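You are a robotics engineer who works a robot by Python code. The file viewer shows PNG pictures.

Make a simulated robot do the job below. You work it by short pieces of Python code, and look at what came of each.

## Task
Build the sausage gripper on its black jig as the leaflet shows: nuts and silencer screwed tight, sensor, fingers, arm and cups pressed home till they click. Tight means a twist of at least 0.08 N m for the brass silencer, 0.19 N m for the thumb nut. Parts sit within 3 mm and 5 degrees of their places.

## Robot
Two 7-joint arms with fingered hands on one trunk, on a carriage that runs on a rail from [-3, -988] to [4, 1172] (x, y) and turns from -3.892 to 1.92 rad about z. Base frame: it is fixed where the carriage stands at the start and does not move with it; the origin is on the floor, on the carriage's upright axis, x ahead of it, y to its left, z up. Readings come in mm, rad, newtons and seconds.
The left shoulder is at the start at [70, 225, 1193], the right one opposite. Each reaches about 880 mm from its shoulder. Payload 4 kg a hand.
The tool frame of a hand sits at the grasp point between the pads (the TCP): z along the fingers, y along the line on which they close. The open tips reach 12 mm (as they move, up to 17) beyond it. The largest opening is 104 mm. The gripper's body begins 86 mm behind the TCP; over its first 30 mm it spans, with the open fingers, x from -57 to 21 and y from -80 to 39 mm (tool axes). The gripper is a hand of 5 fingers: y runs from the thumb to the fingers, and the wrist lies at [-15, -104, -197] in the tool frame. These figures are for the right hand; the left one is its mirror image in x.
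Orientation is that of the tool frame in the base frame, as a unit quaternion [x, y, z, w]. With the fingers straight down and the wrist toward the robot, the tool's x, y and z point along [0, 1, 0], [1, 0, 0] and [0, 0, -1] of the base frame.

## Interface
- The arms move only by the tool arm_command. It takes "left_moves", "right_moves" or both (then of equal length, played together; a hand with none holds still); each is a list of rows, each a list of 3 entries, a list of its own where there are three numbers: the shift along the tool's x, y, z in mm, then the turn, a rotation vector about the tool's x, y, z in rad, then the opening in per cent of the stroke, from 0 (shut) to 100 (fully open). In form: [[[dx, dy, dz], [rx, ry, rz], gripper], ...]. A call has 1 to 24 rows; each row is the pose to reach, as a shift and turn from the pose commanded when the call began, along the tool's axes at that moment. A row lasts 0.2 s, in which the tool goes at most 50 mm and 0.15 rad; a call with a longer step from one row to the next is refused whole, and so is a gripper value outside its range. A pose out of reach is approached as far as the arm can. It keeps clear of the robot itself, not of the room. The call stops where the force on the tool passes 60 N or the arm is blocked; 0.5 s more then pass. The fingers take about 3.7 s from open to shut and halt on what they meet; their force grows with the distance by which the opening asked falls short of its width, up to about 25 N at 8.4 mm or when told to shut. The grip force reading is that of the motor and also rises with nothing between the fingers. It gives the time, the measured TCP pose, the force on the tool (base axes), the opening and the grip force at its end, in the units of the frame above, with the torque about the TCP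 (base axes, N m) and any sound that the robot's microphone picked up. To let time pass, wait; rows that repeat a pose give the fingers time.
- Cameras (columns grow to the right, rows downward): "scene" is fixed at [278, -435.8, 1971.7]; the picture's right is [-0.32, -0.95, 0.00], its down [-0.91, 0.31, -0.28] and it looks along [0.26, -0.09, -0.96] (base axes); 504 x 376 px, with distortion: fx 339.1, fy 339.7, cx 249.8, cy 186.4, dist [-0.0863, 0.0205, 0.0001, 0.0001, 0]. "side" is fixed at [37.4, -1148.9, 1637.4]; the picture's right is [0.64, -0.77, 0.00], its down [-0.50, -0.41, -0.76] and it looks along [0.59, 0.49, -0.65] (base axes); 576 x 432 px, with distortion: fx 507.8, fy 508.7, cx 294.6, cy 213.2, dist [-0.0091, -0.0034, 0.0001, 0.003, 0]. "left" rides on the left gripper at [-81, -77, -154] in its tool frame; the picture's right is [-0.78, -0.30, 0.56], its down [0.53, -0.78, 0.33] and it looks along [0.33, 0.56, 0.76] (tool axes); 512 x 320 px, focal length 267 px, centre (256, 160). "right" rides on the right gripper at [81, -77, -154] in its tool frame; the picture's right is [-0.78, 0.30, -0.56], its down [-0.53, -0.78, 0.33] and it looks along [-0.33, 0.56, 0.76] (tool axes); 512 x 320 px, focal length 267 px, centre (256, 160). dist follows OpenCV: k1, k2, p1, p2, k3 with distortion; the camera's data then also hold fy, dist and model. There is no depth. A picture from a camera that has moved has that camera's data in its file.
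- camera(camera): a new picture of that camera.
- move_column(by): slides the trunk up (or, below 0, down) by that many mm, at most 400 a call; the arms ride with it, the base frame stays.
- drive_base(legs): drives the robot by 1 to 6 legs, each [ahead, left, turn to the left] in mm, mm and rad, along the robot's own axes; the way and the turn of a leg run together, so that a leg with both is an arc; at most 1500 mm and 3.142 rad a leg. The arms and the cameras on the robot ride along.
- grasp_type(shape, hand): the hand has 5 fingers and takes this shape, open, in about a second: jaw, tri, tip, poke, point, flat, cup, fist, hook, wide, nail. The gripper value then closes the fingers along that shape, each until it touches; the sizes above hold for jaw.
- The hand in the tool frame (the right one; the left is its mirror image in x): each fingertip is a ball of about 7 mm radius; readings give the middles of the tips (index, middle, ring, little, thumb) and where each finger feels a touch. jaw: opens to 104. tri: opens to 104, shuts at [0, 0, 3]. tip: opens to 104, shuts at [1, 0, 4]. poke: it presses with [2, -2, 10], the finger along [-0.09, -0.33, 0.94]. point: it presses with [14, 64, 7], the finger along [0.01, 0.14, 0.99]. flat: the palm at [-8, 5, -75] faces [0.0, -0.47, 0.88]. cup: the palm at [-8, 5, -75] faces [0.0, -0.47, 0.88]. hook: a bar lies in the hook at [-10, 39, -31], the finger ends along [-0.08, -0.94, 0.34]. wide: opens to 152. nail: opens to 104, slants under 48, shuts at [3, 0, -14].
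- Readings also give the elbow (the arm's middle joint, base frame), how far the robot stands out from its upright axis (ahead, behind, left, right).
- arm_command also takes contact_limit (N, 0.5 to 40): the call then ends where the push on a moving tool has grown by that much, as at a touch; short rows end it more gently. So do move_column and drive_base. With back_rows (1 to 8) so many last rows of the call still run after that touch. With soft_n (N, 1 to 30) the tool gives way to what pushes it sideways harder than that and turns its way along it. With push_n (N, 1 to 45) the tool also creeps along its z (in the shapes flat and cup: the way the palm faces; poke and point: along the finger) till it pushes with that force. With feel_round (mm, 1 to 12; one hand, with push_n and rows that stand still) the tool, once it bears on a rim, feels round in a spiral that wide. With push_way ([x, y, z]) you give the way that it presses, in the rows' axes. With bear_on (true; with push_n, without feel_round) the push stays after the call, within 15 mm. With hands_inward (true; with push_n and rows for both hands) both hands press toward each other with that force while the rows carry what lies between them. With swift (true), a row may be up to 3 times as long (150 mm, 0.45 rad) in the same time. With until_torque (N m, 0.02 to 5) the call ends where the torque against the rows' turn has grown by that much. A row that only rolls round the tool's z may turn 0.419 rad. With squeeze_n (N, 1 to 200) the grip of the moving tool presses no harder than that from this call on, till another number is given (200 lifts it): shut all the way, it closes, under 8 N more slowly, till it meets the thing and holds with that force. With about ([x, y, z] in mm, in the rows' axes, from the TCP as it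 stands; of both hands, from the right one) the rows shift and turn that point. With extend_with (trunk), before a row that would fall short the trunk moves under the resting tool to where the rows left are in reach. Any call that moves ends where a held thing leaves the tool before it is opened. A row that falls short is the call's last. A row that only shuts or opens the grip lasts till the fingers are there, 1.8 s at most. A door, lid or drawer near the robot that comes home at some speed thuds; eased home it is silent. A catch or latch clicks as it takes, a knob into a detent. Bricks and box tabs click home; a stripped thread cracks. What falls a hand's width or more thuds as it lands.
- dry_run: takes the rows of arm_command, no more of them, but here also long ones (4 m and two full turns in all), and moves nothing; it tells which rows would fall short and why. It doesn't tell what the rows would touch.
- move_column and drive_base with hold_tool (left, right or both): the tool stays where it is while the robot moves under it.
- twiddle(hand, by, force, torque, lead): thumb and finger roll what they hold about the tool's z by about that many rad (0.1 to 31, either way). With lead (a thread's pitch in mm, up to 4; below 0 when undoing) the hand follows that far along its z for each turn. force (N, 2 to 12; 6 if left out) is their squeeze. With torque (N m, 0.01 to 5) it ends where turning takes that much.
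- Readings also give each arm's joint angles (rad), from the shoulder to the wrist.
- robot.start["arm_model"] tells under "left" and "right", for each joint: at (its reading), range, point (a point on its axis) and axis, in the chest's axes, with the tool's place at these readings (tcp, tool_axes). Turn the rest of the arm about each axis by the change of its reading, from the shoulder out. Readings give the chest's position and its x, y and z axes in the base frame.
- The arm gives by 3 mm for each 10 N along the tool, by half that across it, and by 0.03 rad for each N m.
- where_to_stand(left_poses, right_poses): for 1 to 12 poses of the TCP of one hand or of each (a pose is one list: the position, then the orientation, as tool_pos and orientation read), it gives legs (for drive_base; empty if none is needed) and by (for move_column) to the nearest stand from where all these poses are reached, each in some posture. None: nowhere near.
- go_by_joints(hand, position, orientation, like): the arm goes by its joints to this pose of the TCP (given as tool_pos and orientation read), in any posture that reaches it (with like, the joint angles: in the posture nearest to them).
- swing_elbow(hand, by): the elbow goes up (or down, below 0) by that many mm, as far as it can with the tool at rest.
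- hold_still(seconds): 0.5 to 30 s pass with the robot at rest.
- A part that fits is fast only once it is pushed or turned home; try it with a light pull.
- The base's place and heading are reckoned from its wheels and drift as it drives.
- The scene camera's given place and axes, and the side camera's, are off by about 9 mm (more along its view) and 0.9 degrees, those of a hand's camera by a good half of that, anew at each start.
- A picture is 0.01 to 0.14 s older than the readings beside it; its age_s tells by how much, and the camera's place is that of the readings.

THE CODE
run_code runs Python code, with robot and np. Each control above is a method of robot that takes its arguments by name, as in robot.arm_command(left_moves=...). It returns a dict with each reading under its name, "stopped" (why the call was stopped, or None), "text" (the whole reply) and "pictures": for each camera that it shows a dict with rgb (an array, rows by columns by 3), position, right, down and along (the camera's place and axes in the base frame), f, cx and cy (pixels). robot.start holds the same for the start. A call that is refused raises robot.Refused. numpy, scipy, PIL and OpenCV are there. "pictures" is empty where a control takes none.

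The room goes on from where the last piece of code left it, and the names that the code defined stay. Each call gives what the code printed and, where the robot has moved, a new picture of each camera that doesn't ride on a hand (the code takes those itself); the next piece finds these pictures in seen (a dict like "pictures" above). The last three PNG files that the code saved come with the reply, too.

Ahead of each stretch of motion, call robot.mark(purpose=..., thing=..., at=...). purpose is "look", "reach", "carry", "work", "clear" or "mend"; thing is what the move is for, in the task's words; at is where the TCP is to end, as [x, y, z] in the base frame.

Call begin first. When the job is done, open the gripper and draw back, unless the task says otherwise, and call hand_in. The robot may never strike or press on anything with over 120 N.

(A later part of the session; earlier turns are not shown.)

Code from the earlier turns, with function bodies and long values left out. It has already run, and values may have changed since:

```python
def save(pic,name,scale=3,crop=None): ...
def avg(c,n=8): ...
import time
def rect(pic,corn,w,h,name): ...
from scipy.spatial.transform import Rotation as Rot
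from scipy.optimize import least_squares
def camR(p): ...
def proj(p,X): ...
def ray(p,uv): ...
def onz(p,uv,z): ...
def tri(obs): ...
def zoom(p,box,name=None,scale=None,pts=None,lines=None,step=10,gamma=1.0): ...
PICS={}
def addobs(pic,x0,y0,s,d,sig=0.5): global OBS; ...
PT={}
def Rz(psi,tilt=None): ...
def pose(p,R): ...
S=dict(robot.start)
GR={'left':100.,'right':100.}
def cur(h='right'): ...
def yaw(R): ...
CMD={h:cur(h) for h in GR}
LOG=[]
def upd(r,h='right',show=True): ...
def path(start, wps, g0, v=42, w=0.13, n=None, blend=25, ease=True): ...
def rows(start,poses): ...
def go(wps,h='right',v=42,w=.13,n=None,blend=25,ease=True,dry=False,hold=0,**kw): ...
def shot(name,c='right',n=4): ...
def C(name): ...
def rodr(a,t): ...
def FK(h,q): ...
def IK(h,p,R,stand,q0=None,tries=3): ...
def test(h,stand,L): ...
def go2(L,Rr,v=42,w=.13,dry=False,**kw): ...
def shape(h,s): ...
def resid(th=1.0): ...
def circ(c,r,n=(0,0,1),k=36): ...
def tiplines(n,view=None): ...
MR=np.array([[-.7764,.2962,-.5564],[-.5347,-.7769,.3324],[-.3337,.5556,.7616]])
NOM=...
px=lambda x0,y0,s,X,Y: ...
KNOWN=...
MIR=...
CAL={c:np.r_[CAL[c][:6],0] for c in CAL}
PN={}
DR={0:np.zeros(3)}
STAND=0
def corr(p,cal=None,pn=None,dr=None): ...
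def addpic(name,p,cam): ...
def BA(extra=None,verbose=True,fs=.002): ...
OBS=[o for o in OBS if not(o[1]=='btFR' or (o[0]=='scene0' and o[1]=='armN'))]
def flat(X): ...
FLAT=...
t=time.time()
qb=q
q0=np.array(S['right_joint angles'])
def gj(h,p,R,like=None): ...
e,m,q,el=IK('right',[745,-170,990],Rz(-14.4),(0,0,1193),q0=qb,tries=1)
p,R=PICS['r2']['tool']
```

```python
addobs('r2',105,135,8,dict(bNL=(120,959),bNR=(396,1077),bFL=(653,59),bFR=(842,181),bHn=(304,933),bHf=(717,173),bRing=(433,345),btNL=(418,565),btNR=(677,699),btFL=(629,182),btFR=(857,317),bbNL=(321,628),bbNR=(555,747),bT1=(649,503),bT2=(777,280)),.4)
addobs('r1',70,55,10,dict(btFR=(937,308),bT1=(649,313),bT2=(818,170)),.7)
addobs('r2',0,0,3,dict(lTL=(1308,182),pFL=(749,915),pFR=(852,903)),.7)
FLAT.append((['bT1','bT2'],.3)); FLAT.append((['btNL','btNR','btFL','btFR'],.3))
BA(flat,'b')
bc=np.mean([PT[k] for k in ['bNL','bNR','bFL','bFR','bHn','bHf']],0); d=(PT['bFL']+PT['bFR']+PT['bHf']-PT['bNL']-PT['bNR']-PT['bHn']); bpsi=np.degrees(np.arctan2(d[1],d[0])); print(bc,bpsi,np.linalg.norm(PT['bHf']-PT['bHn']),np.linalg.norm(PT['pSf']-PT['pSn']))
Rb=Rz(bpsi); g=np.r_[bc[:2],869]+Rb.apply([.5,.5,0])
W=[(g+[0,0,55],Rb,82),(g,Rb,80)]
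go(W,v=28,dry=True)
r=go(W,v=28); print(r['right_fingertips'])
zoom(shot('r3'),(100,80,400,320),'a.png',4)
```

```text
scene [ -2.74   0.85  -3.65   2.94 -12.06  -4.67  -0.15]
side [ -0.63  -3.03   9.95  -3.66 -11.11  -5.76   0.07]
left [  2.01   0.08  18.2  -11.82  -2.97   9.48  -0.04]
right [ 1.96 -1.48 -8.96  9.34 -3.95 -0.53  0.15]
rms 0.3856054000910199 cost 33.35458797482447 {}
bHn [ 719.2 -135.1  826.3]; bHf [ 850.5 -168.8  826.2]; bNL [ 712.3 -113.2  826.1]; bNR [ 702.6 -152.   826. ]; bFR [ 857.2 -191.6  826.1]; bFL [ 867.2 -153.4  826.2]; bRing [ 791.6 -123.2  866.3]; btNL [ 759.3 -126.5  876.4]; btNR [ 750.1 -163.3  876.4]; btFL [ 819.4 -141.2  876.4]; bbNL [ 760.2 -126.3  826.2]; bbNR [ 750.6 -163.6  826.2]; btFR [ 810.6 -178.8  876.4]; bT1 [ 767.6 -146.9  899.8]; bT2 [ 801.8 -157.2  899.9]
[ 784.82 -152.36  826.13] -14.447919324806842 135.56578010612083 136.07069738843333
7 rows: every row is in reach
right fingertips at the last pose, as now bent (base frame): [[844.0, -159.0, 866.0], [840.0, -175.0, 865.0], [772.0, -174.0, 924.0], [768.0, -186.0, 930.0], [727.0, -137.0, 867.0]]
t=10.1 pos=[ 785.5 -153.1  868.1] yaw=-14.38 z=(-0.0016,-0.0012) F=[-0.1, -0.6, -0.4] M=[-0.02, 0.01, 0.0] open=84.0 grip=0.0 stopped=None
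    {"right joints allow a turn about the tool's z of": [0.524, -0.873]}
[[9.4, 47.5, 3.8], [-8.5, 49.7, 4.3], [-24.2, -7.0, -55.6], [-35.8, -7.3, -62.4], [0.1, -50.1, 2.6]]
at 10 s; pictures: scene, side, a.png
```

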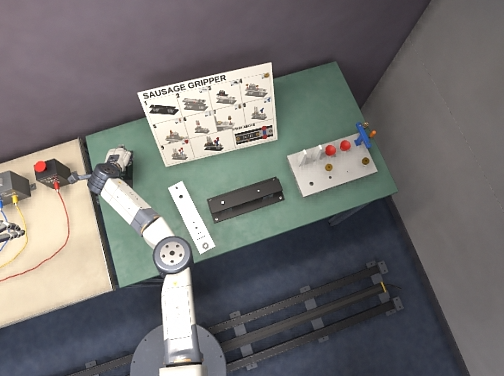

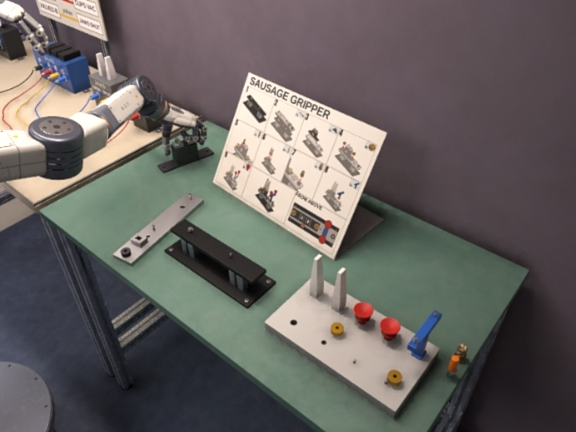

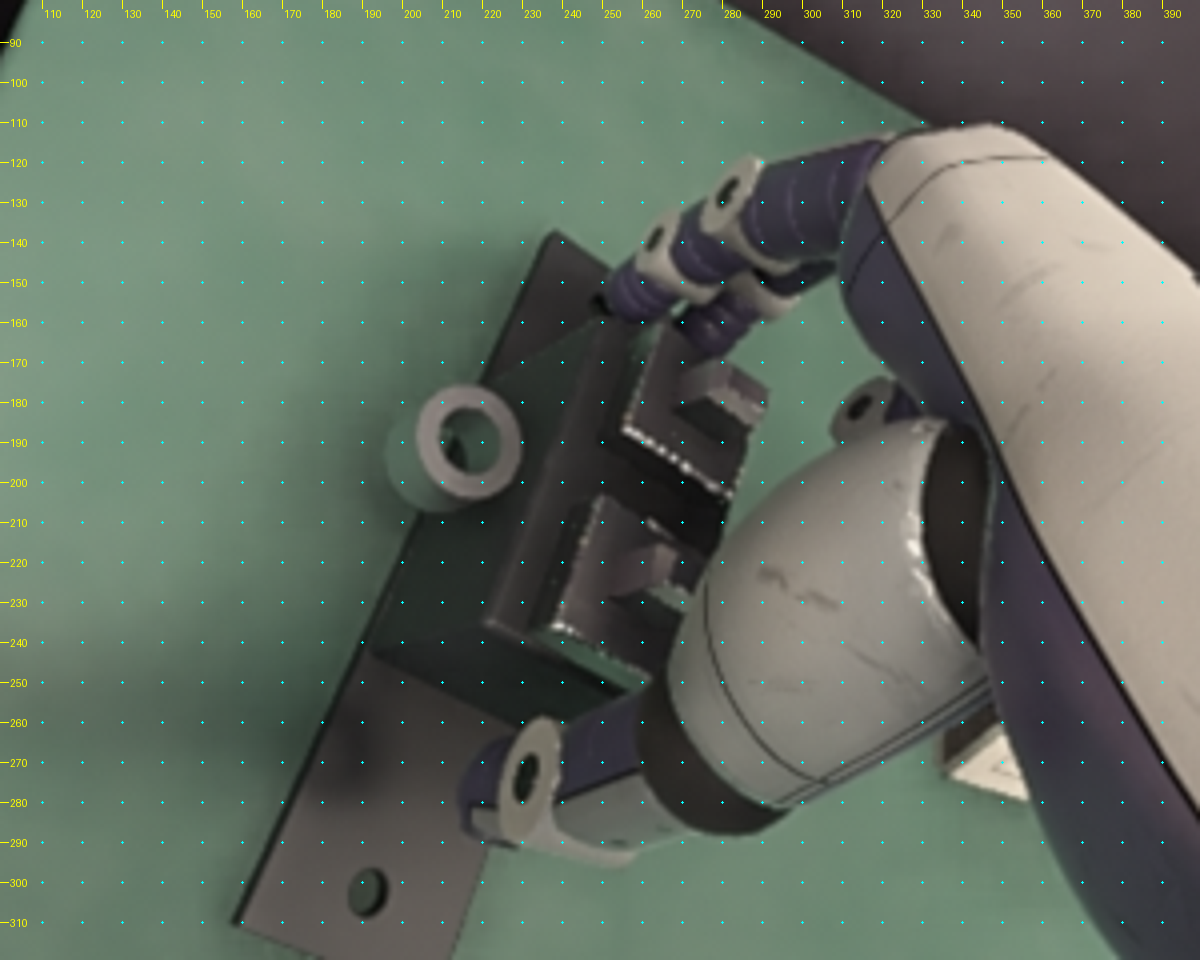

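```python
def grip(h,g,n=1,**kw):
    r=upd(robot.arm_command(**{h+'_moves':[[[0,0,0],[0,0,0],float(g)]]*n},**kw),h); GR[h]=g; print(r[h+'_fingertips']); return r
r=grip('right',0,2,squeeze_n=20); print(r['text'])
shot('r4')
robot.mark(purpose='carry',thing='gripper body',at=[548,-477,927])
r=go([(CMD['right'][0]+[0,0,35],Rb)],v=14)
shot('r5')
zoom(C('r4'),(140,120,320,320),'a.png',6,gamma=.7,pts=[PT[k] for k in PT if k[0]=='b'])
zoom(C('r5'),(140,120,320,320),'b.png',6,gamma=.7)
zoom(C('r3'),(140,120,320,320),'c.png',6,gamma=.7,pts=[PT[k] for k in PT if k[0]=='b'])
```

```text
t=12.3 pos=[ 785.6 -153.4  868.2] yaw=-14.38 z=(0.0000,0.0000) F=[1.0, -0.4, -0.6] M=[-0.02, -0.06, 0.05] open=55.4 grip=20.2 stopped=None
    {'left_mean force': [0.12, -0.04, 0.13], 'right_mean force': [0.22, -0.09, 0.12], 'right_touch': [[9.1, 30.4, 5.1], [-9.1, 30.6, 4.3], None, None, [0.4, -32.9, 2.6]], "right joints allow a turn about the tool's z of": [0.524, -0.873]}
[[9.0, 35.7, 3.8], [-9.0, 36.2, 4.1], [-25.4, -7.7, -61.9], [-36.3, -8.5, -68.1], [0.6, -37.0, 2.6]]
time: 12.3
left_tool_pos: [538.6, 109.9, 1150.4]
left_orientation: [0.923, 0.384, 0.003, 0.0]
left_force: [-0.9, 0.2, -0.3]
left_mean force: [0.12, -0.04, 0.13]
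left_moment: [0.02, 0.0, 0.0]
left_opening: 103.5
left_grip_force: 0.0
left_shape: jaw
left_fingertips: [[-5.8, 57.4, 3.2], [10.9, 58.8, 3.7], [28.0, 60.3, -0.3], [42.6, 57.1, -18.6], [-0.1, -58.2, 2.3]]
left_joint angles: [1.258, 0.525, -0.627, 1.833, 1.243, -1.759, 0.23]
left_elbow: [361.5, 384.7, 1116.9]
right_tool_pos: [785.6, -153.4, 868.2]
right_orientation: [0.79, 0.613, 0.0, 0.0]
right_force: [1.0, -0.4, -0.6]
right_mean force: [0.22, -0.09, 0.12]
right_moment: [-0.02, -0.06, 0.05]
right_opening: 55.4
right_grip_force: 20.2
right_shape: tri
right_fingertips: [[9.0, 35.7, 3.8], [-9.0, 36.2, 4.1], [-25.4, -7.7, -61.9], [-36.3, -8.5, -68.1], [0.6, -37.0, 2.6]]
right_touch: [[9.1, 30.4, 5.1], [-9.1, 30.6, 4.3], -, -, [0.4, -32.9, 2.6]]
right_joint angles: [1.306, 0.223, -1.405, 0.744, 0.805, -1.016, 0.942]
right_elbow: [396.6, -281.2, 1110.2]
right joints allow a turn about the tool's z of: [0.524, -0.873]
trunk travel left (down, up): [-688.0, 252.0]
robot x, y, heading: [2.0, 0.2, 0.001]
stands out: [852.0, 228.0, 1392.0, 1209.0]
chest position: [0.3, -0.4, 1193.8]
chest axes: [[1.0, 0.0, -0.0001], [0.0, 1.0, 0.0], [0.0001, 0.0, 1.0]]
t=13.7 pos=[ 785.  -152.9  903.1] yaw=-14.38 z=(0.0000,0.0000) F=[-0.6, 0.0, -4.5] M=[-0.02, -0.03, -0.01] open=55.4 grip=19.8 stopped=None
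    {'right_touch': [[8.8, 31.1, 4.5], [-8.9, 31.5, 4.0], None, None, [-0.6, -32.7, 2.6]], "right joints allow a turn about the tool's z of": [0.524, -1.047]}
at 14 s; pictures: scene, side, a.png, b.png, c.png
```

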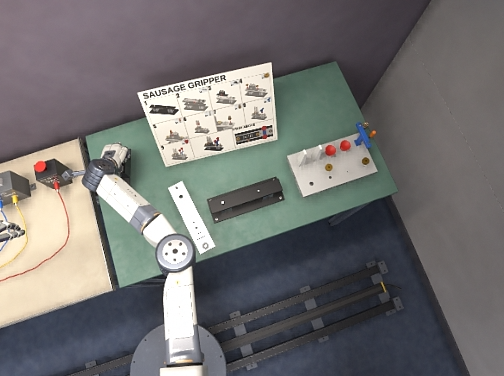

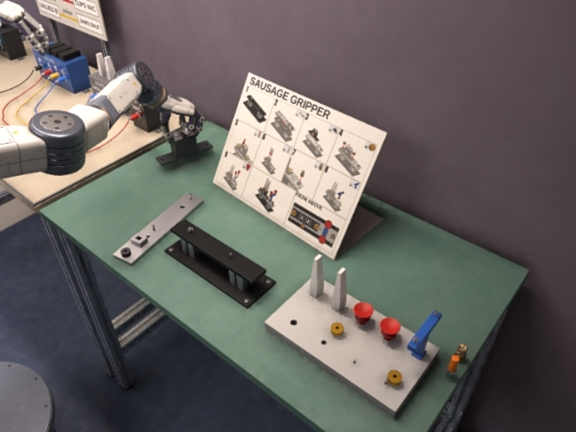

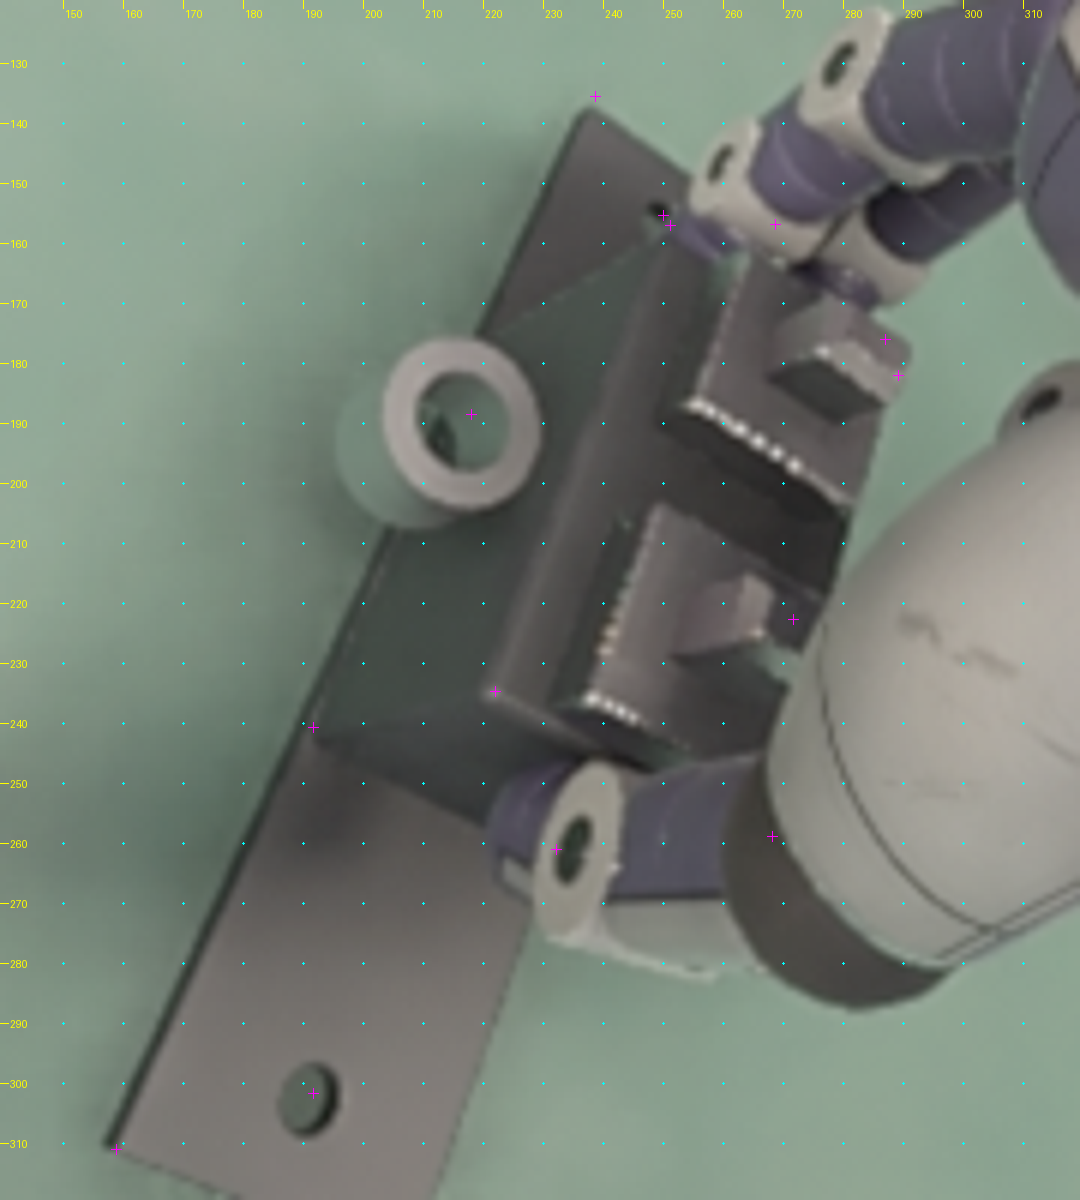

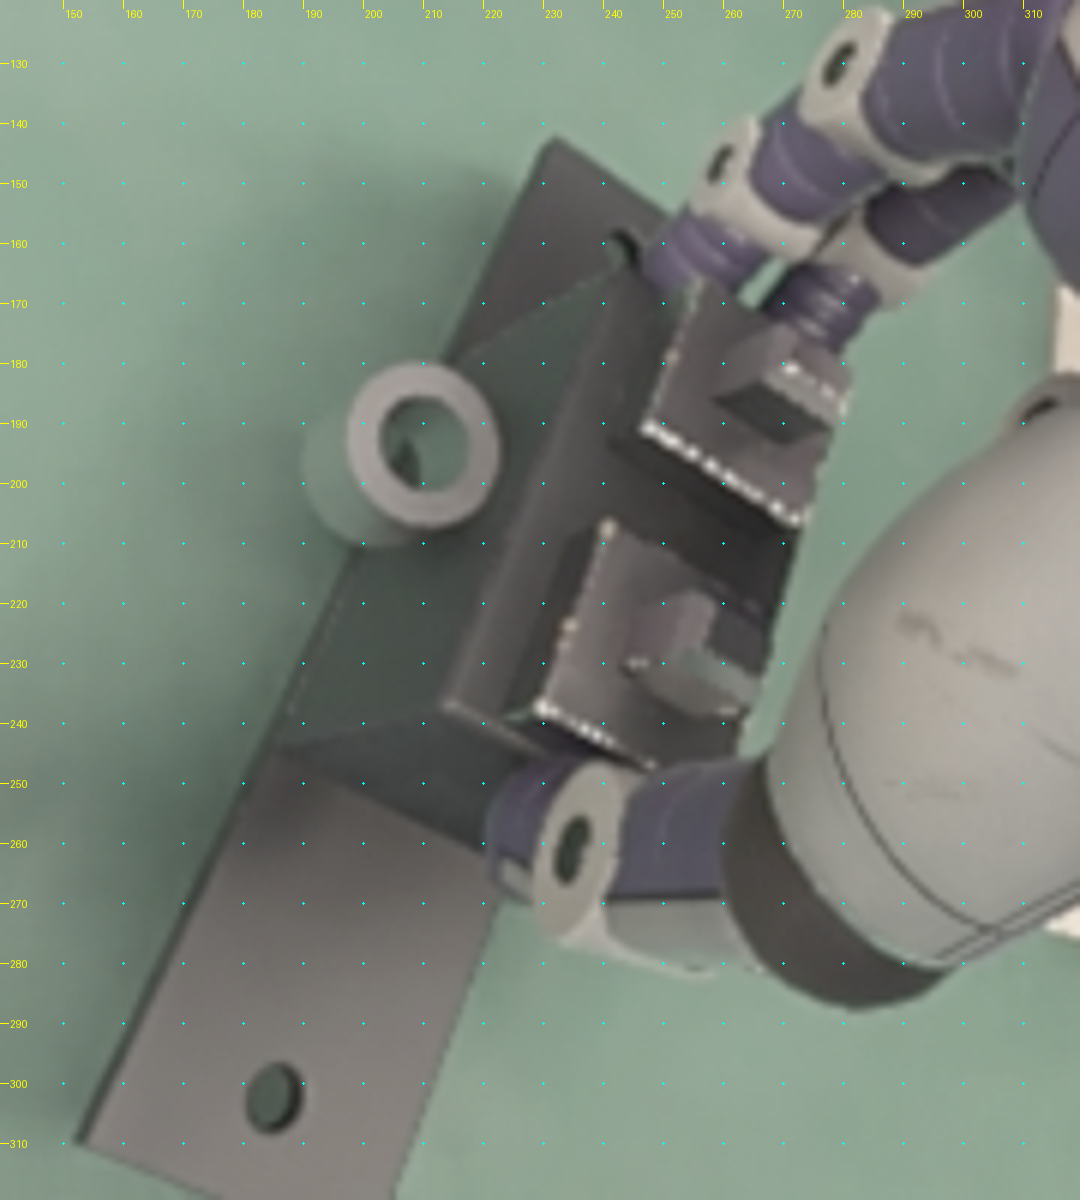

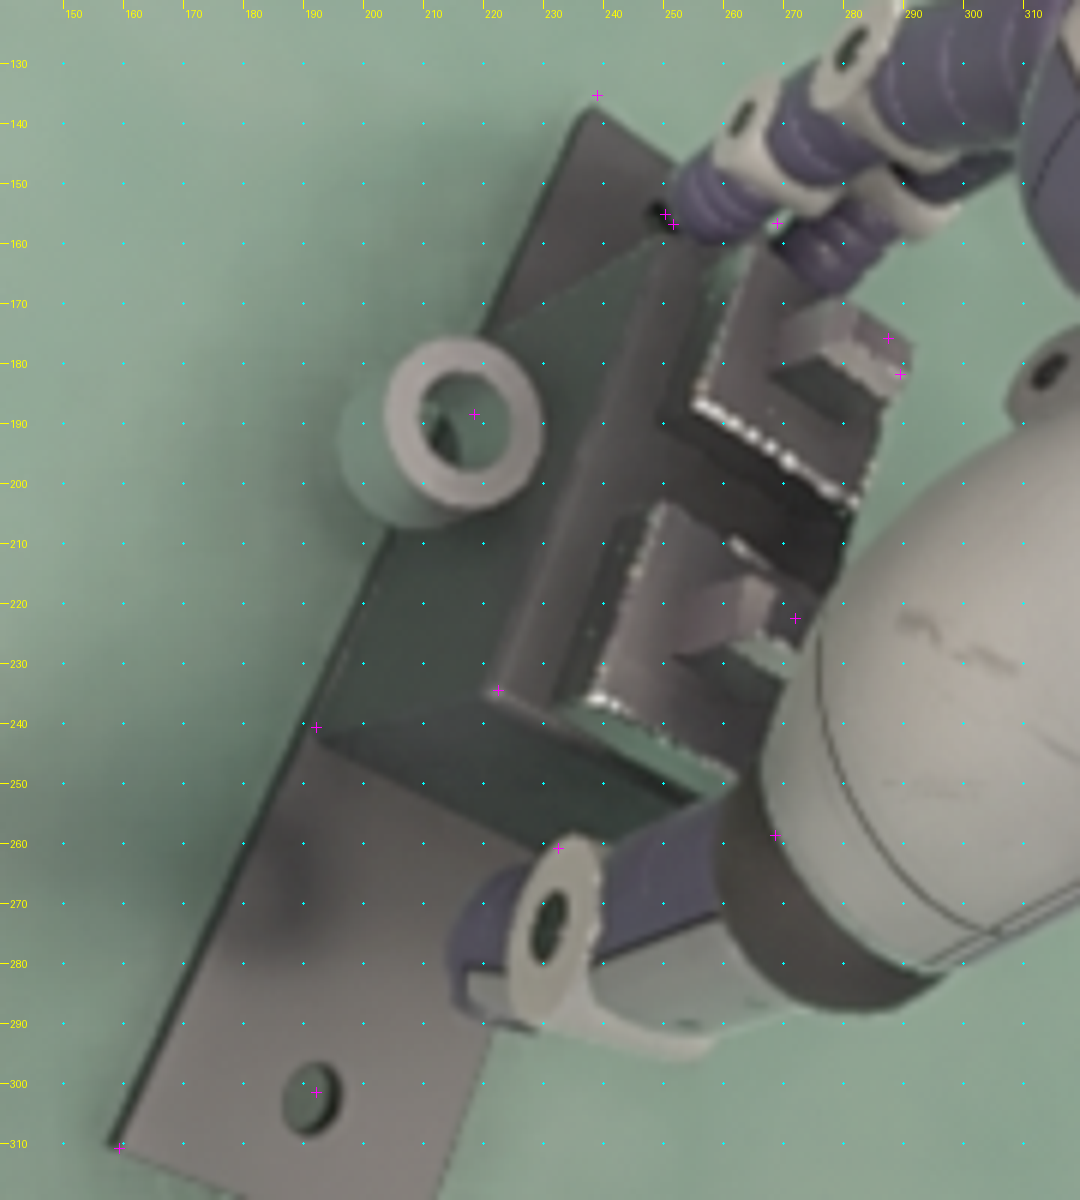

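```python
shot('r6')
zoom(C('r6'),(140,120,320,320),'a.png',6,gamma=.7)
o3=dict(bNL=(114,1147),bFL=(594,105),bHn=(312,1099),bRing=(463,423),btNL=(492,695),btFL=(668,232),bbNL=(316,737))
addobs('r3',140,120,6,o3,.4); addobs('r3',140,120,6,dict(bT2=(869,346)),.5)
BA(flat,'b')
def fitpose(obs,model,p0,R0,prior=None):
    # obs: list of (pic, name, uv); returns position and rotation of the model frame
    def f(x):
        R=Rot.from_rotvec(x[3:]/100)*R0
        r=[proj(q,p0+x[:3]+R.apply(model[k]))-uv for q,k,uv in obs]
        if prior is not None: r.append(.5*x/np.array(prior))
        return np.concatenate(r)
    s=least_squares(f,np.zeros(6)); print('fit shift',s.x[:3],'rot deg',np.degrees(s.x[3:]/100),'rms',np.sqrt(np.mean(s.fun**2)).round(2))
    return p0+s.x[:3],Rot.from_rotvec(s.x[3:]/100)*R0
bc=np.mean([PT[k] for k in ['bNL','bNR','bFL','bFR','bHn','bHf']],0)
BM={k:Rb.inv().apply(PT[k]-bc) for k in PT if k[0]=='b'}
print(BM)
N=corr(NOM['right'])
print(fitpose([(N,k,px(140,120,6,*v)) for k,v in o3.items()],BM,np.zeros(3),Rot.identity()))
o5=dict(bNL=(84,1143),bFL=(556,135),bHn=(275,1097),bRing=(423,445),btNL=(444,707),btFL=(616,268),bbNL=(277,749),bT2=(811,365))
print(fitpose([(N,k,px(140,120,6,*v)) for k,v in o5.items()],BM,np.zeros(3),Rot.identity()))
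```

```text
scene [ -2.92   0.64  -4.11   3.59 -12.87  -4.49  -0.13]
side [ -0.29  -3.01   8.85  -2.72 -11.02  -5.89   0.04]
left [  1.65  -0.11  18.11 -10.81  -4.92   9.08  -0.11]
right [ 2.12 -2.07 -9.15 12.09 -3.41  0.52  0.57]
rms 0.4113622045677327 cost 39.73712477431309 {}
bHn [ 718.6 -135.3  825.1]; bHf [ 850.2 -169.1  825. ]; bNL [ 712.1 -113.3  824.7]; bNR [ 702.  -152.3  824.8]; bFR [ 856.9 -191.9  824.9]; bFL [ 866.7 -153.8  825. ]; bRing [ 791.7 -123.4  864. ]; btNL [ 759.2 -126.8  875.1]; btNR [ 749.9 -163.6  875.1]; btFL [ 819.5 -141.6  875.1]; bbNL [ 759.5 -126.8  825.2]; bbNR [ 750.2 -163.9  825. ]; btFR [ 810.5 -179.2  875.1]; bT1 [ 768.2 -147.6  896.8]; bT2 [ 802.6 -157.8  896.8]
{'bHn': array([  0.33, -68.05,  -0.2 ]), 'bHf': array([ 0.44, 67.83, -0.07]), 'bNL': array([ 20.06, -79.82,   0.24]), 'bNR': array([-20.22, -79.86,   0.11]), 'bFR': array([-20.01,  79.98,   0.  ]), 'bFL': array([19.39, 79.91, -0.07]), 'bRing': array([ 30.12,  -0.28, -39.1 ]), 'btNL': array([ 18.72, -30.84, -50.18]), 'btNR': array([-19.25, -30.68, -50.19]), 'btFL': array([ 19.45,  31.18, -50.17]), 'btFR': array([-19.24,  31.92, -50.17]), 'bbNL': array([ 18.79, -30.54,  -0.23]), 'bbNR': array([-19.5 , -30.31,  -0.09]), 'bT1': array([  0.76, -16.98, -71.86]), 'bT2': array([ -0.51,  18.9 , -71.84])}
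fit shift [-1.07 -0.67 43.52] rot deg [ 0.08 -0.2   0.2 ] rms 0.17
(array([-1.07, -0.67, 43.52]), Rotation.from_matrix(array([[ 1., -0., -0.],
                            [ 0.,  1., -0.],
                            [ 0.,  0.,  1.]])))
fit shift [-0.78 -1.46 55.02] rot deg [0.9  0.01 0.28] rms 0.38
(array([-0.78, -1.46, 55.02]), Rotation.from_matrix(array([[ 1.  , -0.  ,  0.  ],
                            [ 0.  ,  1.  , -0.02],
                            [-0.  ,  0.02,  1.  ]])))
at 14 s; pictures: a.png
```

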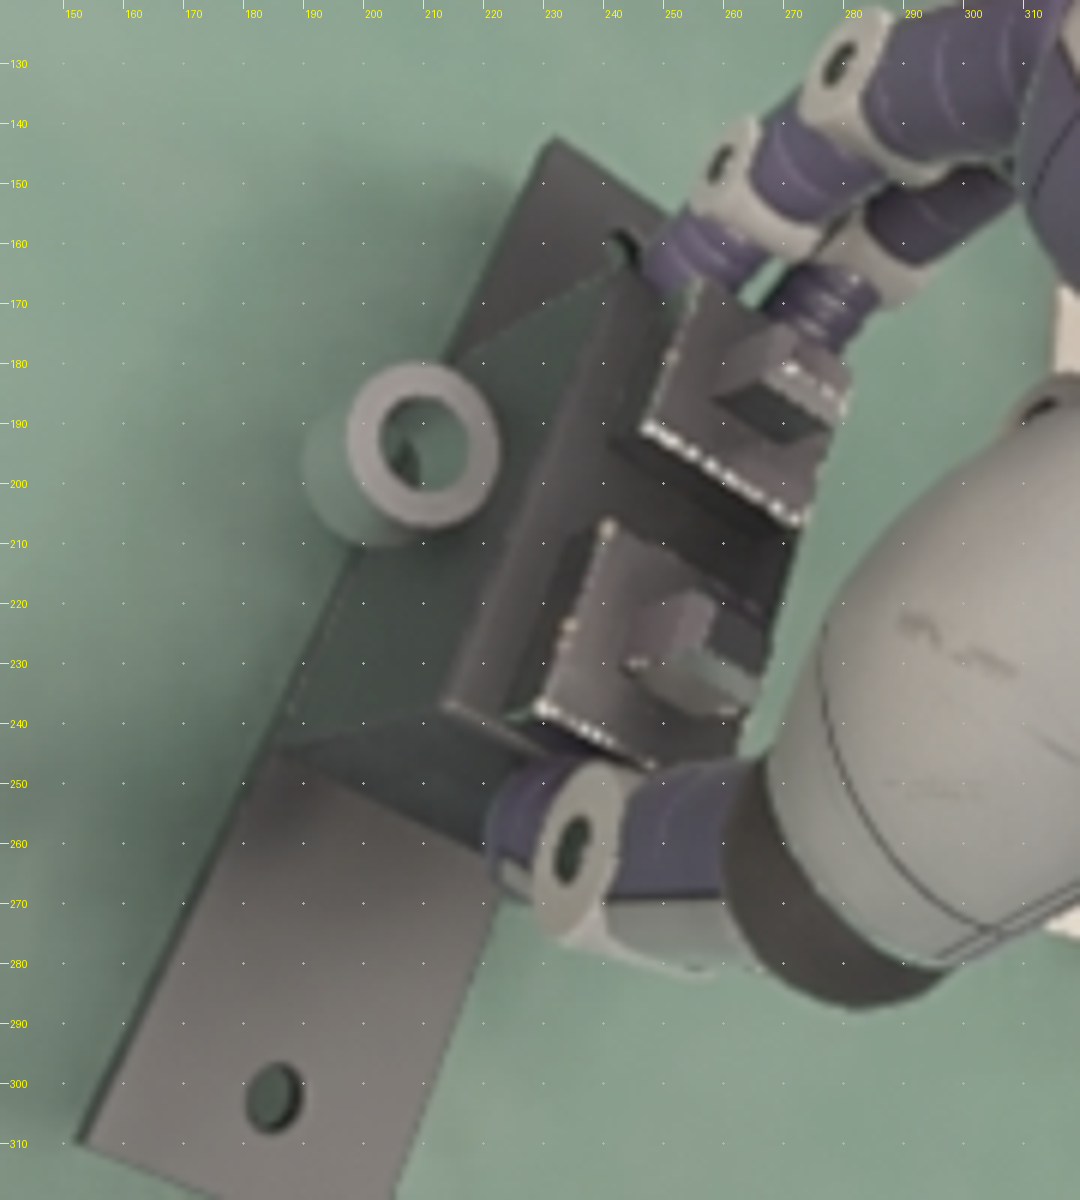

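```python
print([l for l in LOG[-1]['text'].split('\n') if 'left_' not in l])
robot.mark(purpose='mend',thing='gripper body',at=[785,-153,860])
r=go([(CMD['right'][0]-[0,0,21],Rb)],n=2,ease=False)
print(r['right_fingertips'])
zoom(shot('r7'),(140,120,320,320),'a.png',6,gamma=.7)
o,d=ray(N,[313,186]); print([o+d*(x-o[0])/d[0] for x in (-12,-16,-20)])
```

```text
['time: 13.7', 'right_tool_pos: [785.0, -152.9, 903.1]', 'right_orientation: [0.79, 0.613, 0.0, 0.0]', 'right_force: [-0.6, 0.0, -4.5]', 'right_moment: [-0.02, -0.03, -0.01]', 'right_opening: 55.4', 'right_grip_force: 19.8', 'right_shape: tri', 'right_fingertips: [[9.0, 35.7, 3.8], [-9.0, 36.2, 4.1], [-24.8, -3.8, -65.9], [-36.8, -6.0, -69.5], [0.0, -37.8, 2.8]]', 'right_touch: [[8.8, 31.1, 4.5], [-8.9, 31.5, 4.0], -, -, [-0.6, -32.7, 2.6]]', 'right_joint angles: [1.347, 0.25, -1.381, 0.806, 0.815, -1.087, 0.935]', 'right_elbow: [396.3, -288.7, 1122.8]', "right joints allow a turn about the tool's z of: [0.524, -1.047]", 'trunk travel left (down, up): [-688.0, 252.0]', 'robot x, y, heading: [2.0, 0.2, 0.001]', 'stands out: [851.0, 228.0, 1392.0, 1209.0]', 'chest position: [0.7, -0.5, 1193.8]', 'chest axes: [[1.0, 0.0, -0.0005], [0.0, 1.0, 0.0001], [0.0005, -0.0001, 1.0]]']
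t=14.6 pos=[ 786.  -152.3  882.5] yaw=-14.38 z=(-0.0016,-0.0012) F=[1.0, -0.1, -3.8] M=[0.01, 0.02, -0.05] open=55.4 grip=20.0 stopped=None
    {'right_touch': [[9.3, 31.2, 3.4], [-8.5, 30.9, 4.2], None, None, [0.0, -33.2, 3.5]], "right joints allow a turn about the tool's z of": [0.524, -0.873]}
[[9.0, 35.7, 3.8], [-9.0, 36.2, 4.1], [-24.8, -3.8, -65.9], [-36.8, -6.0, -69.5], [0.0, -37.8, 2.8]]
[array([-12.  ,  11.68, -46.97]), array([-16.  ,  15.49, -42.14]), array([-20.  ,  19.31, -37.32])]
at 15 s; pictures: scene, side, a.png
```

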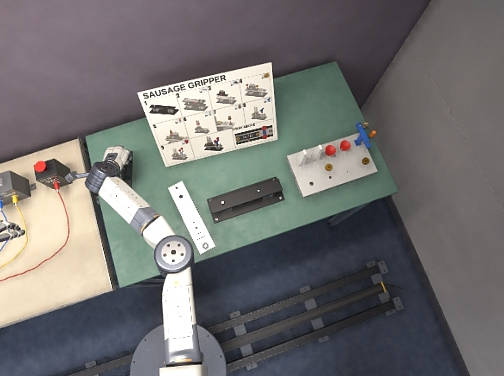

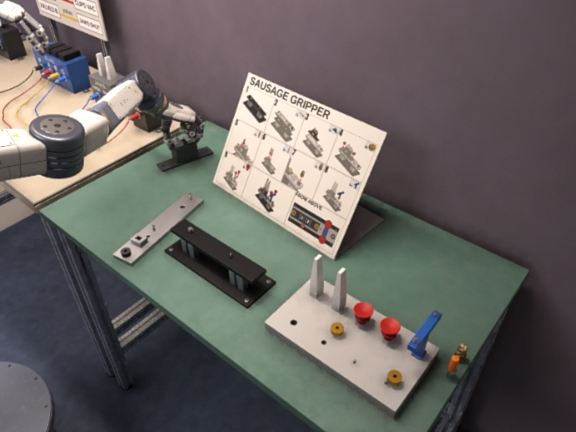

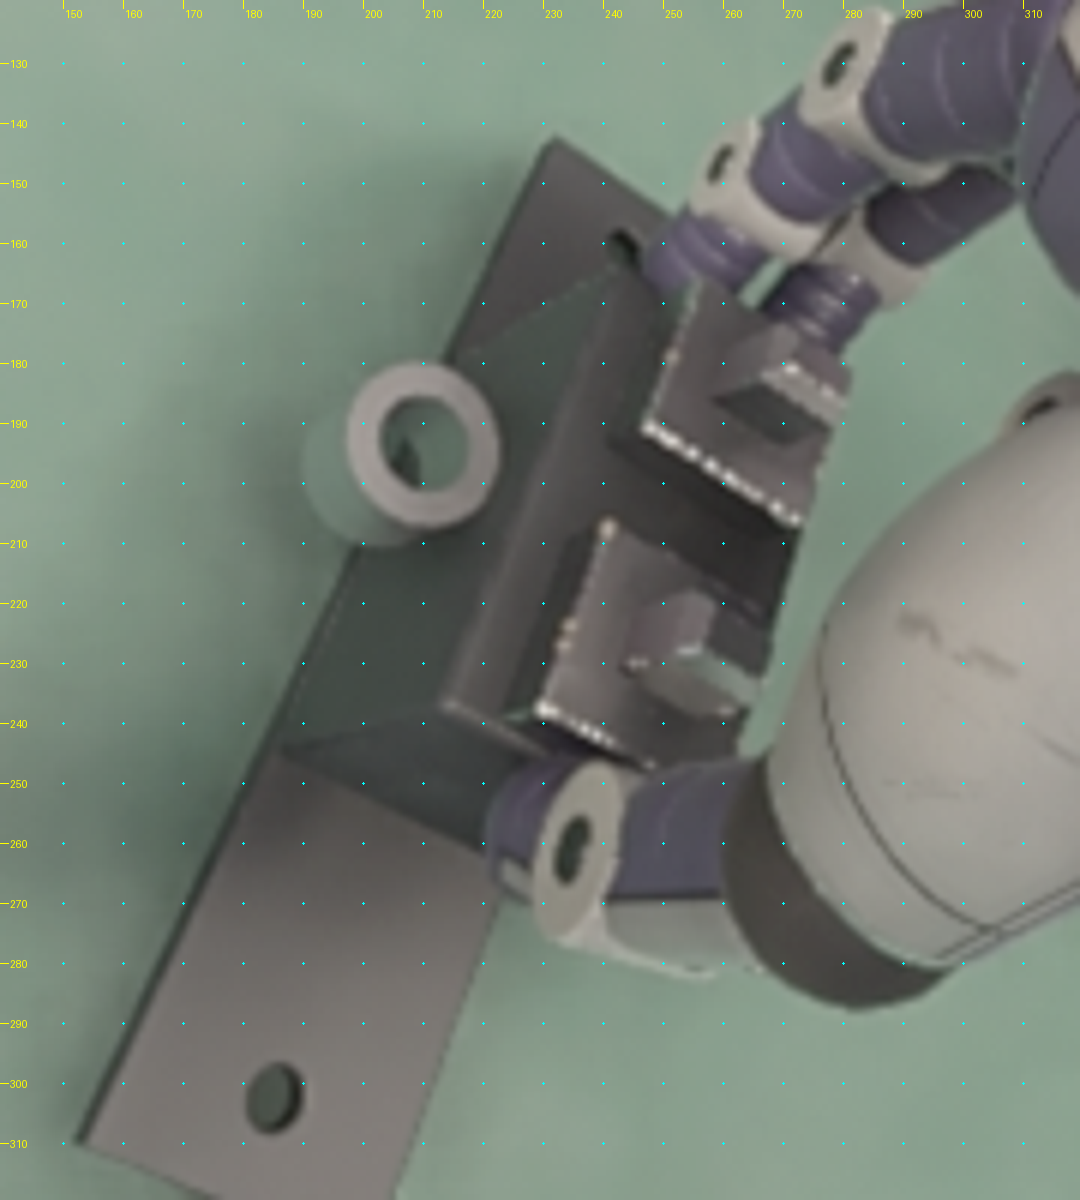

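```python
g0=CMD['right'][0].copy()
go([(np.r_[g0[:2],879],Rb)],n=1)
grip('right',70)
go([(np.r_[g0[:2],855],Rb)],n=3)
grip('right',0,2,squeeze_n=25)
robot.mark(purpose='carry',thing='gripper body',at=[548,-477,920])
r=go([(np.r_[g0[:2],890],Rb)],v=8)
print(r['right_fingertips'])
zoom(shot('r8'),(140,120,320,320),'a.png',6,gamma=.7)
```

```text
t=15.1 pos=[ 785.2 -152.7  879.9] yaw=-14.38 z=(0.0012,-0.0016) F=[-0.8, -0.4, -2.7] M=[-0.03, -0.09, 0.01] open=55.1 grip=20.1 stopped=None
    {'right_touch': [[9.1, 31.1, 3.6], [-9.2, 30.9, 3.9], None, None, [0.4, -33.4, 3.4]], "right joints allow a turn about the tool's z of": [0.524, -0.873]}
t=16.5 pos=[ 785.2 -152.6  879.9] yaw=-14.38 z=(0.0000,0.0000) F=[0.2, -0.2, 0.5] M=[0.0, 0.02, 0.0] open=75.0 grip=0.1 stopped=None
    {'left_mean force': [0.0, 0.07, 0.0], 'right_mean force': [-0.08, -0.16, -0.64], "right joints allow a turn about the tool's z of": [0.524, -0.873]}
[[9.4, 44.5, 3.6], [-9.1, 42.6, 3.7], [-25.2, -6.8, -56.8], [-37.4, -6.7, -62.9], [0.1, -45.0, 3.1]]
t=17.5 pos=[ 785.  -151.6  855.7] yaw=-14.38 z=(-0.0016,-0.0012) F=[-0.6, 0.0, 1.1] M=[0.02, -0.01, 0.01] open=75.0 grip=0.1 stopped=None
    {"right joints allow a turn about the tool's z of": [0.524, -0.873]}
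t=19.2 pos=[ 784.8 -151.7  856.8] yaw=-14.38 z=(0.0000,0.0000) F=[-0.7, -0.1, -0.8] M=[-0.01, -0.02, 0.01] open=54.0 grip=25.7 stopped=None
    {'left_mean force': [-0.07, -0.17, -0.06], 'right_mean force': [0.08, 0.01, -0.04], 'right_touch': [[8.8, 31.5, 4.7], [-7.8, 31.0, 3.4], None, None, [0.6, -33.1, 3.5]], "right joints allow a turn about the tool's z of": [0.524, -0.873]}
[[9.0, 35.3, 4.5], [-7.9, 34.7, 4.6], [-24.9, -7.1, -62.1], [-35.6, -7.3, -67.9], [1.2, -37.0, 2.8]]
t=20.8 pos=[ 784.9 -152.7  889.1] yaw=-14.38 z=(0.0000,0.0000) F=[-0.4, -0.7, -4.2] M=[0.02, 0.0, -0.02] open=53.7 grip=25.4 stopped=None
    {'right_touch': [[8.2, 31.1, 4.1], [-8.5, 31.4, 3.1], None, None, [0.4, -33.2, 3.6]], "right joints allow a turn about the tool's z of": [0.524, -0.873]}
[[7.6, 35.1, 3.6], [-7.9, 34.7, 4.6], [-25.3, -4.8, -65.2], [-36.5, -6.3, -70.9], [1.2, -37.0, 2.8]]
at 21 s; pictures: scene, side, a.png
```

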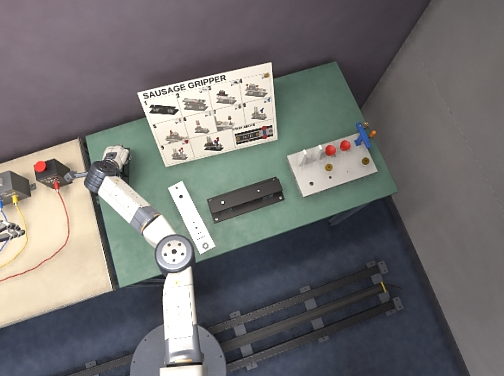

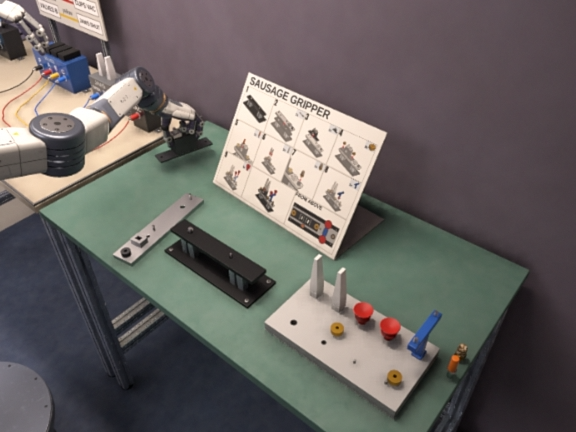

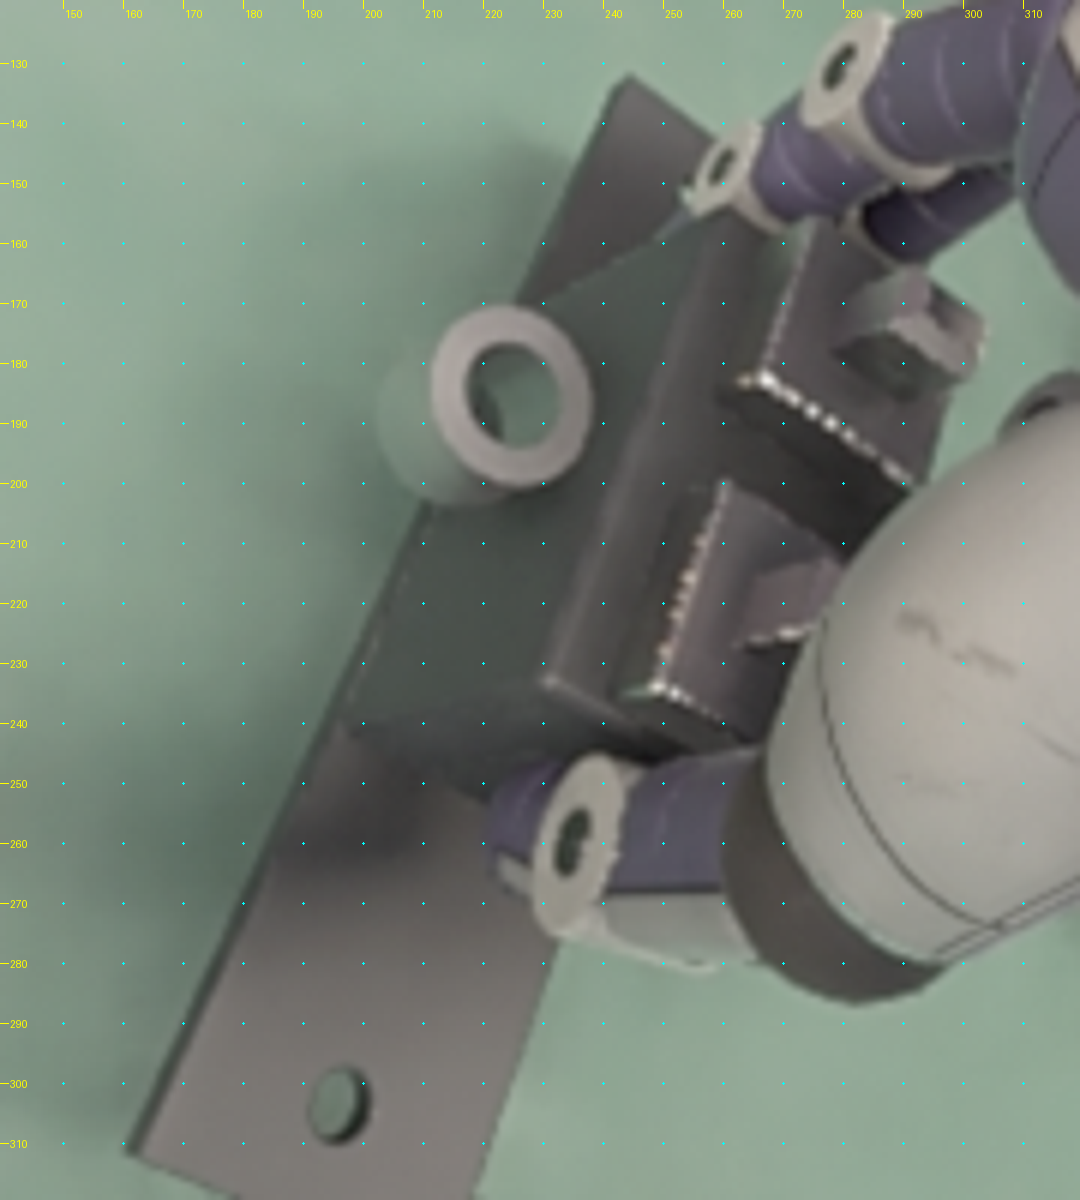

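```python
def test(h,stand,L):
    print(h,stand)
    for n,p,psi in L:
        e,m,q,el=IK(h,p,Rz(psi),stand,q0=[1.2,.5,-1.3,1.3,1,-1.2,0.3],tries=1);print(f'  {n:10s} psi {psi:6.0f} err {e:5.1f} margin {m:.2f}',q,el.round())
LL=[('plate',[552,-326,834],-80.6),('plate@jig',[548,-523,890],0),('nut1',[555,-835,855],-50),('nutL',[548,-409,903],0),('nut1up',[500,-800,1000],-50)]
LR=[('wait',[480,-760,1030],60),('body',[548,-477,920],90),('nutR',[548,-545,903],0),('nut2',[534,-971,855],0),('sens',[621,-1038,865],-30),('sens',[621,-1038,865],-60),('sens@',[518,-477,950],45),('sil',[667,-1036,848],-30),('fing',[548,-459,1020],0),('fing',[548,-459,1020],90),('arm',[607,-977,915],90),('arm',[607,-977,915],-90),('arm@',[548,-592,965],90),('arm@',[548,-592,965],-90),('cup@',[585,-592,1000],0)]
for st in [(-560,0,1250),(-600,0,1250)]:
    test('left',st,LL); test('right',st,LR)
```

```text
left (-560, 0, 1250)
  plate      psi    -81 err   0.0 margin 0.86 [ 0.76  0.78 -0.93  1.35  1.63 -1.14 -1.15] [ 253. -107. 1075.]
  plate@jig  psi      0 err   0.0 margin 0.61 [ 1.09  0.46 -1.49  1.8   0.49 -1.4   1.4 ] [ 349. -202. 1107.]
  nut1       psi    -50 err   0.1 margin 0.06 [ 1.09 -0.34 -1.48  0.78  0.86 -0.81  0.36] [ 350. -467. 1107.]
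  nutL       psi      0 err   0.0 margin 0.57 [ 1.01  0.77 -1.35  1.94  0.54 -1.29  1.22] [ 291. -113. 1116.]
  nut1up     psi    -50 err   0.0 margin 0.29 [ 1.38 -0.11 -1.51  1.39  0.97 -1.1   0.71] [ 400. -393. 1188.]
right (-560, 0, 1250)
  wait       psi     60 err   0.0 margin 0.47 [ 1.11  1.13 -1.09  2.04  1.55 -1.07 -0.21] [  218. -1085.  1186.]
  body       psi     90 err   0.0 margin 0.62 [ 1.13  0.22 -1.28  1.3   1.48 -1.08 -0.65] [ 376. -842. 1111.]
  nutR       psi      0 err   0.0 margin 0.58 [ 1.19  0.32 -1.57  1.72  0.55 -1.43  1.48] [ 375. -872. 1127.]
  nut2       psi      0 err   0.0 margin 0.78 [ 0.46  1.21 -0.8   1.74  0.82 -0.76  0.63] [  141. -1098.  1137.]
  sens       psi    -30 err   0.0 margin 1.02 [ 0.79  1.02 -0.98  1.38  0.67 -0.99  1.  ] [  215. -1065.  1122.]
  sens       psi    -60 err   0.0 margin 0.64 [ 0.82  0.87 -0.93  1.31  0.48 -1.37  1.45] [  247. -1034.  1101.]
  sens@      psi     45 err   0.0 margin 0.72 [ 1.18  0.31 -1.42  1.74  0.83 -1.13  0.67] [ 376. -872. 1128.]
  sil        psi    -30 err   0.0 margin 1.06 [ 0.85  0.85 -0.94  1.13  0.65 -0.95  0.88] [  255. -1030.  1102.]
  fing       psi      0 err   0.0 margin 0.47 [ 1.61  0.07 -1.71  1.61  0.95 -1.44  1.62] [ 410. -790. 1259.]
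  fing       psi     90 err   0.0 margin 0.61 [ 1.33  0.2  -1.31  1.34  1.6  -1.15 -0.53] [ 398. -835. 1175.]
  arm        psi     90 err   0.0 margin 0.42 [ 1.17  0.75 -1.07  0.61  1.86 -1.59 -1.79] [  314. -1003.  1156.]
  arm        psi    -90 err   0.0 margin 0.36 [ 1.39  0.79 -1.7   1.31  0.97 -1.65  2.17] [  318. -1013.  1203.]
  arm@       psi     90 err   0.0 margin 0.83 [ 1.16  0.52 -1.22  1.51  1.62 -1.17 -0.72] [ 352. -937. 1135.]
  arm@       psi    -90 err   0.0 margin 0.21 [ 1.71 -0.04 -2.06  1.26  1.65 -1.76  2.79] [ 407. -755. 1286.]
  cup@       psi      0 err   0.0 margin 0.63 [ 1.48  0.44 -1.61  1.76  0.83 -1.38  1.41] [ 384. -912. 1219.]
left (-600, 0, 1250)
  plate      psi    -81 err   0.0 margin 0.82 [ 0.75  0.82 -0.89  1.3   1.67 -1.18 -1.24] [ 244. -137. 1080.]
  plate@jig  psi      0 err   0.0 margin 0.64 [ 1.05  0.57 -1.43  1.85  0.48 -1.37  1.34] [ 329. -209. 1104.]
  nut1       psi    -50 err   0.0 margin 0.21 [ 1.07 -0.19 -1.46  0.99  0.81 -0.86  0.4 ] [ 361. -459. 1094.]
  nutL       psi      0 err   0.0 margin 0.56 [ 0.95  0.87 -1.27  1.95  0.56 -1.23  1.15] [ 265. -128. 1118.]
  nut1up     psi    -50 err   0.0 margin 0.41 [ 1.37  0.01 -1.5   1.52  0.96 -1.11  0.72] [ 404. -393. 1184.]
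right (-600, 0, 1250)
  wait       psi     60 err   0.0 margin 0.45 [ 1.17  1.04 -1.16  2.07  1.47 -1.07 -0.08] [  246. -1109.  1184.]
  body       psi     90 err   0.0 margin 0.52 [ 1.15  0.12 -1.32  1.21  1.48 -1.06 -0.63] [ 383. -847. 1117.]
  nutR       psi      0 err   0.0 margin 0.57 [ 1.2   0.2  -1.59  1.63  0.56 -1.44  1.51] [ 385. -874. 1129.]
  nut2       psi      0 err   0.0 margin 0.71 [ 0.5   1.16 -0.86  1.8   0.71 -0.84  0.75] [  153. -1131.  1126.]
  sens       psi    -30 err   0.0 margin 0.95 [ 0.82  0.99 -1.03  1.45  0.62 -1.06  1.11] [  224. -1099.  1120.]
  sens       psi    -60 err   0.0 margin 0.62 [ 0.97  0.88 -1.2   1.37  0.57 -1.39  1.62] [  265. -1075.  1125.]
  sens@      psi     45 err   0.0 margin 0.60 [ 1.21  0.2  -1.45  1.65  0.82 -1.13  0.71] [ 386. -874. 1132.]
  sil        psi    -30 err   0.0 margin 1.00 [ 0.86  0.83 -0.99  1.21  0.6  -1.01  0.99] [  260. -1064.  1100.]
  fing       psi      0 err   0.0 margin 0.36 [ 1.59 -0.04 -1.69  1.48  0.95 -1.45  1.6 ] [ 409. -791. 1253.]
  fing       psi     90 err   0.0 margin 0.50 [ 1.35  0.1  -1.33  1.25  1.6  -1.13 -0.51] [ 403. -839. 1181.]
  arm        psi     90 err   0.0 margin 0.49 [ 1.13  0.77 -1.08  0.8   1.87 -1.52 -1.66] [  305. -1050.  1149.]
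  arm        psi    -90 err   0.0 margin 0.34 [ 1.43  0.73 -1.77  1.34  1.02 -1.67  2.26] [  334. -1036.  1209.]
  arm@       psi     90 err   0.0 margin 0.83 [ 1.18  0.42 -1.25  1.47  1.58 -1.15 -0.67] [ 366. -948. 1134.]
  arm@       psi    -90 err   0.0 margin 0.20 [ 1.66 -0.14 -2.02  1.13  1.64 -1.81  2.78] [ 404. -760. 1272.]
  cup@       psi      0 err   0.0 margin 0.62 [ 1.5   0.33 -1.64  1.69  0.85 -1.39  1.46] [ 397. -915. 1224.]
at 21 s; pictures: none, as the robot has not moved
```

```python
W=[([760,-155,950],Rz(-8)),([520,-200,1000],Rz(55))]
go(W,dry=True,v=38,w=.11)
r=go(W,v=38,w=.11); print(r['right_joint angles'],r['right_elbow'])
shot('r9')
zoom(C('r9'),(0,0,512,320),'a.png',3,step=20)
```

```text
14 rows: every row is in reach
right fingertips at the last pose, as now bent (base frame): [[534.0, -167.0, 996.0], [547.0, -176.0, 996.0], [538.0, -218.0, 1065.0], [547.0, -226.0, 1071.0], [498.0, -230.0, 997.0]]
t=23.9 pos=[ 518.7 -199.6 1000.2] yaw=54.98 z=(0.0050,0.0026) F=[0.3, 0.1, -4.1] M=[-0.01, -0.02, -0.01] open=52.5 grip=25.0 stopped=None
    {'right_touch': [[8.2, 31.3, 4.1], [-8.9, 30.7, 4.0], None, None, [0.4, -32.8, 3.5]], "right joints allow a turn about the tool's z of": [3.142, -2.967]}
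[1.314, 1.079, -1.239, 1.939, 1.581, -1.065, -0.143] [244.1, -518.7, 1154.1]
at 24 s; pictures: scene, side, a.png
```

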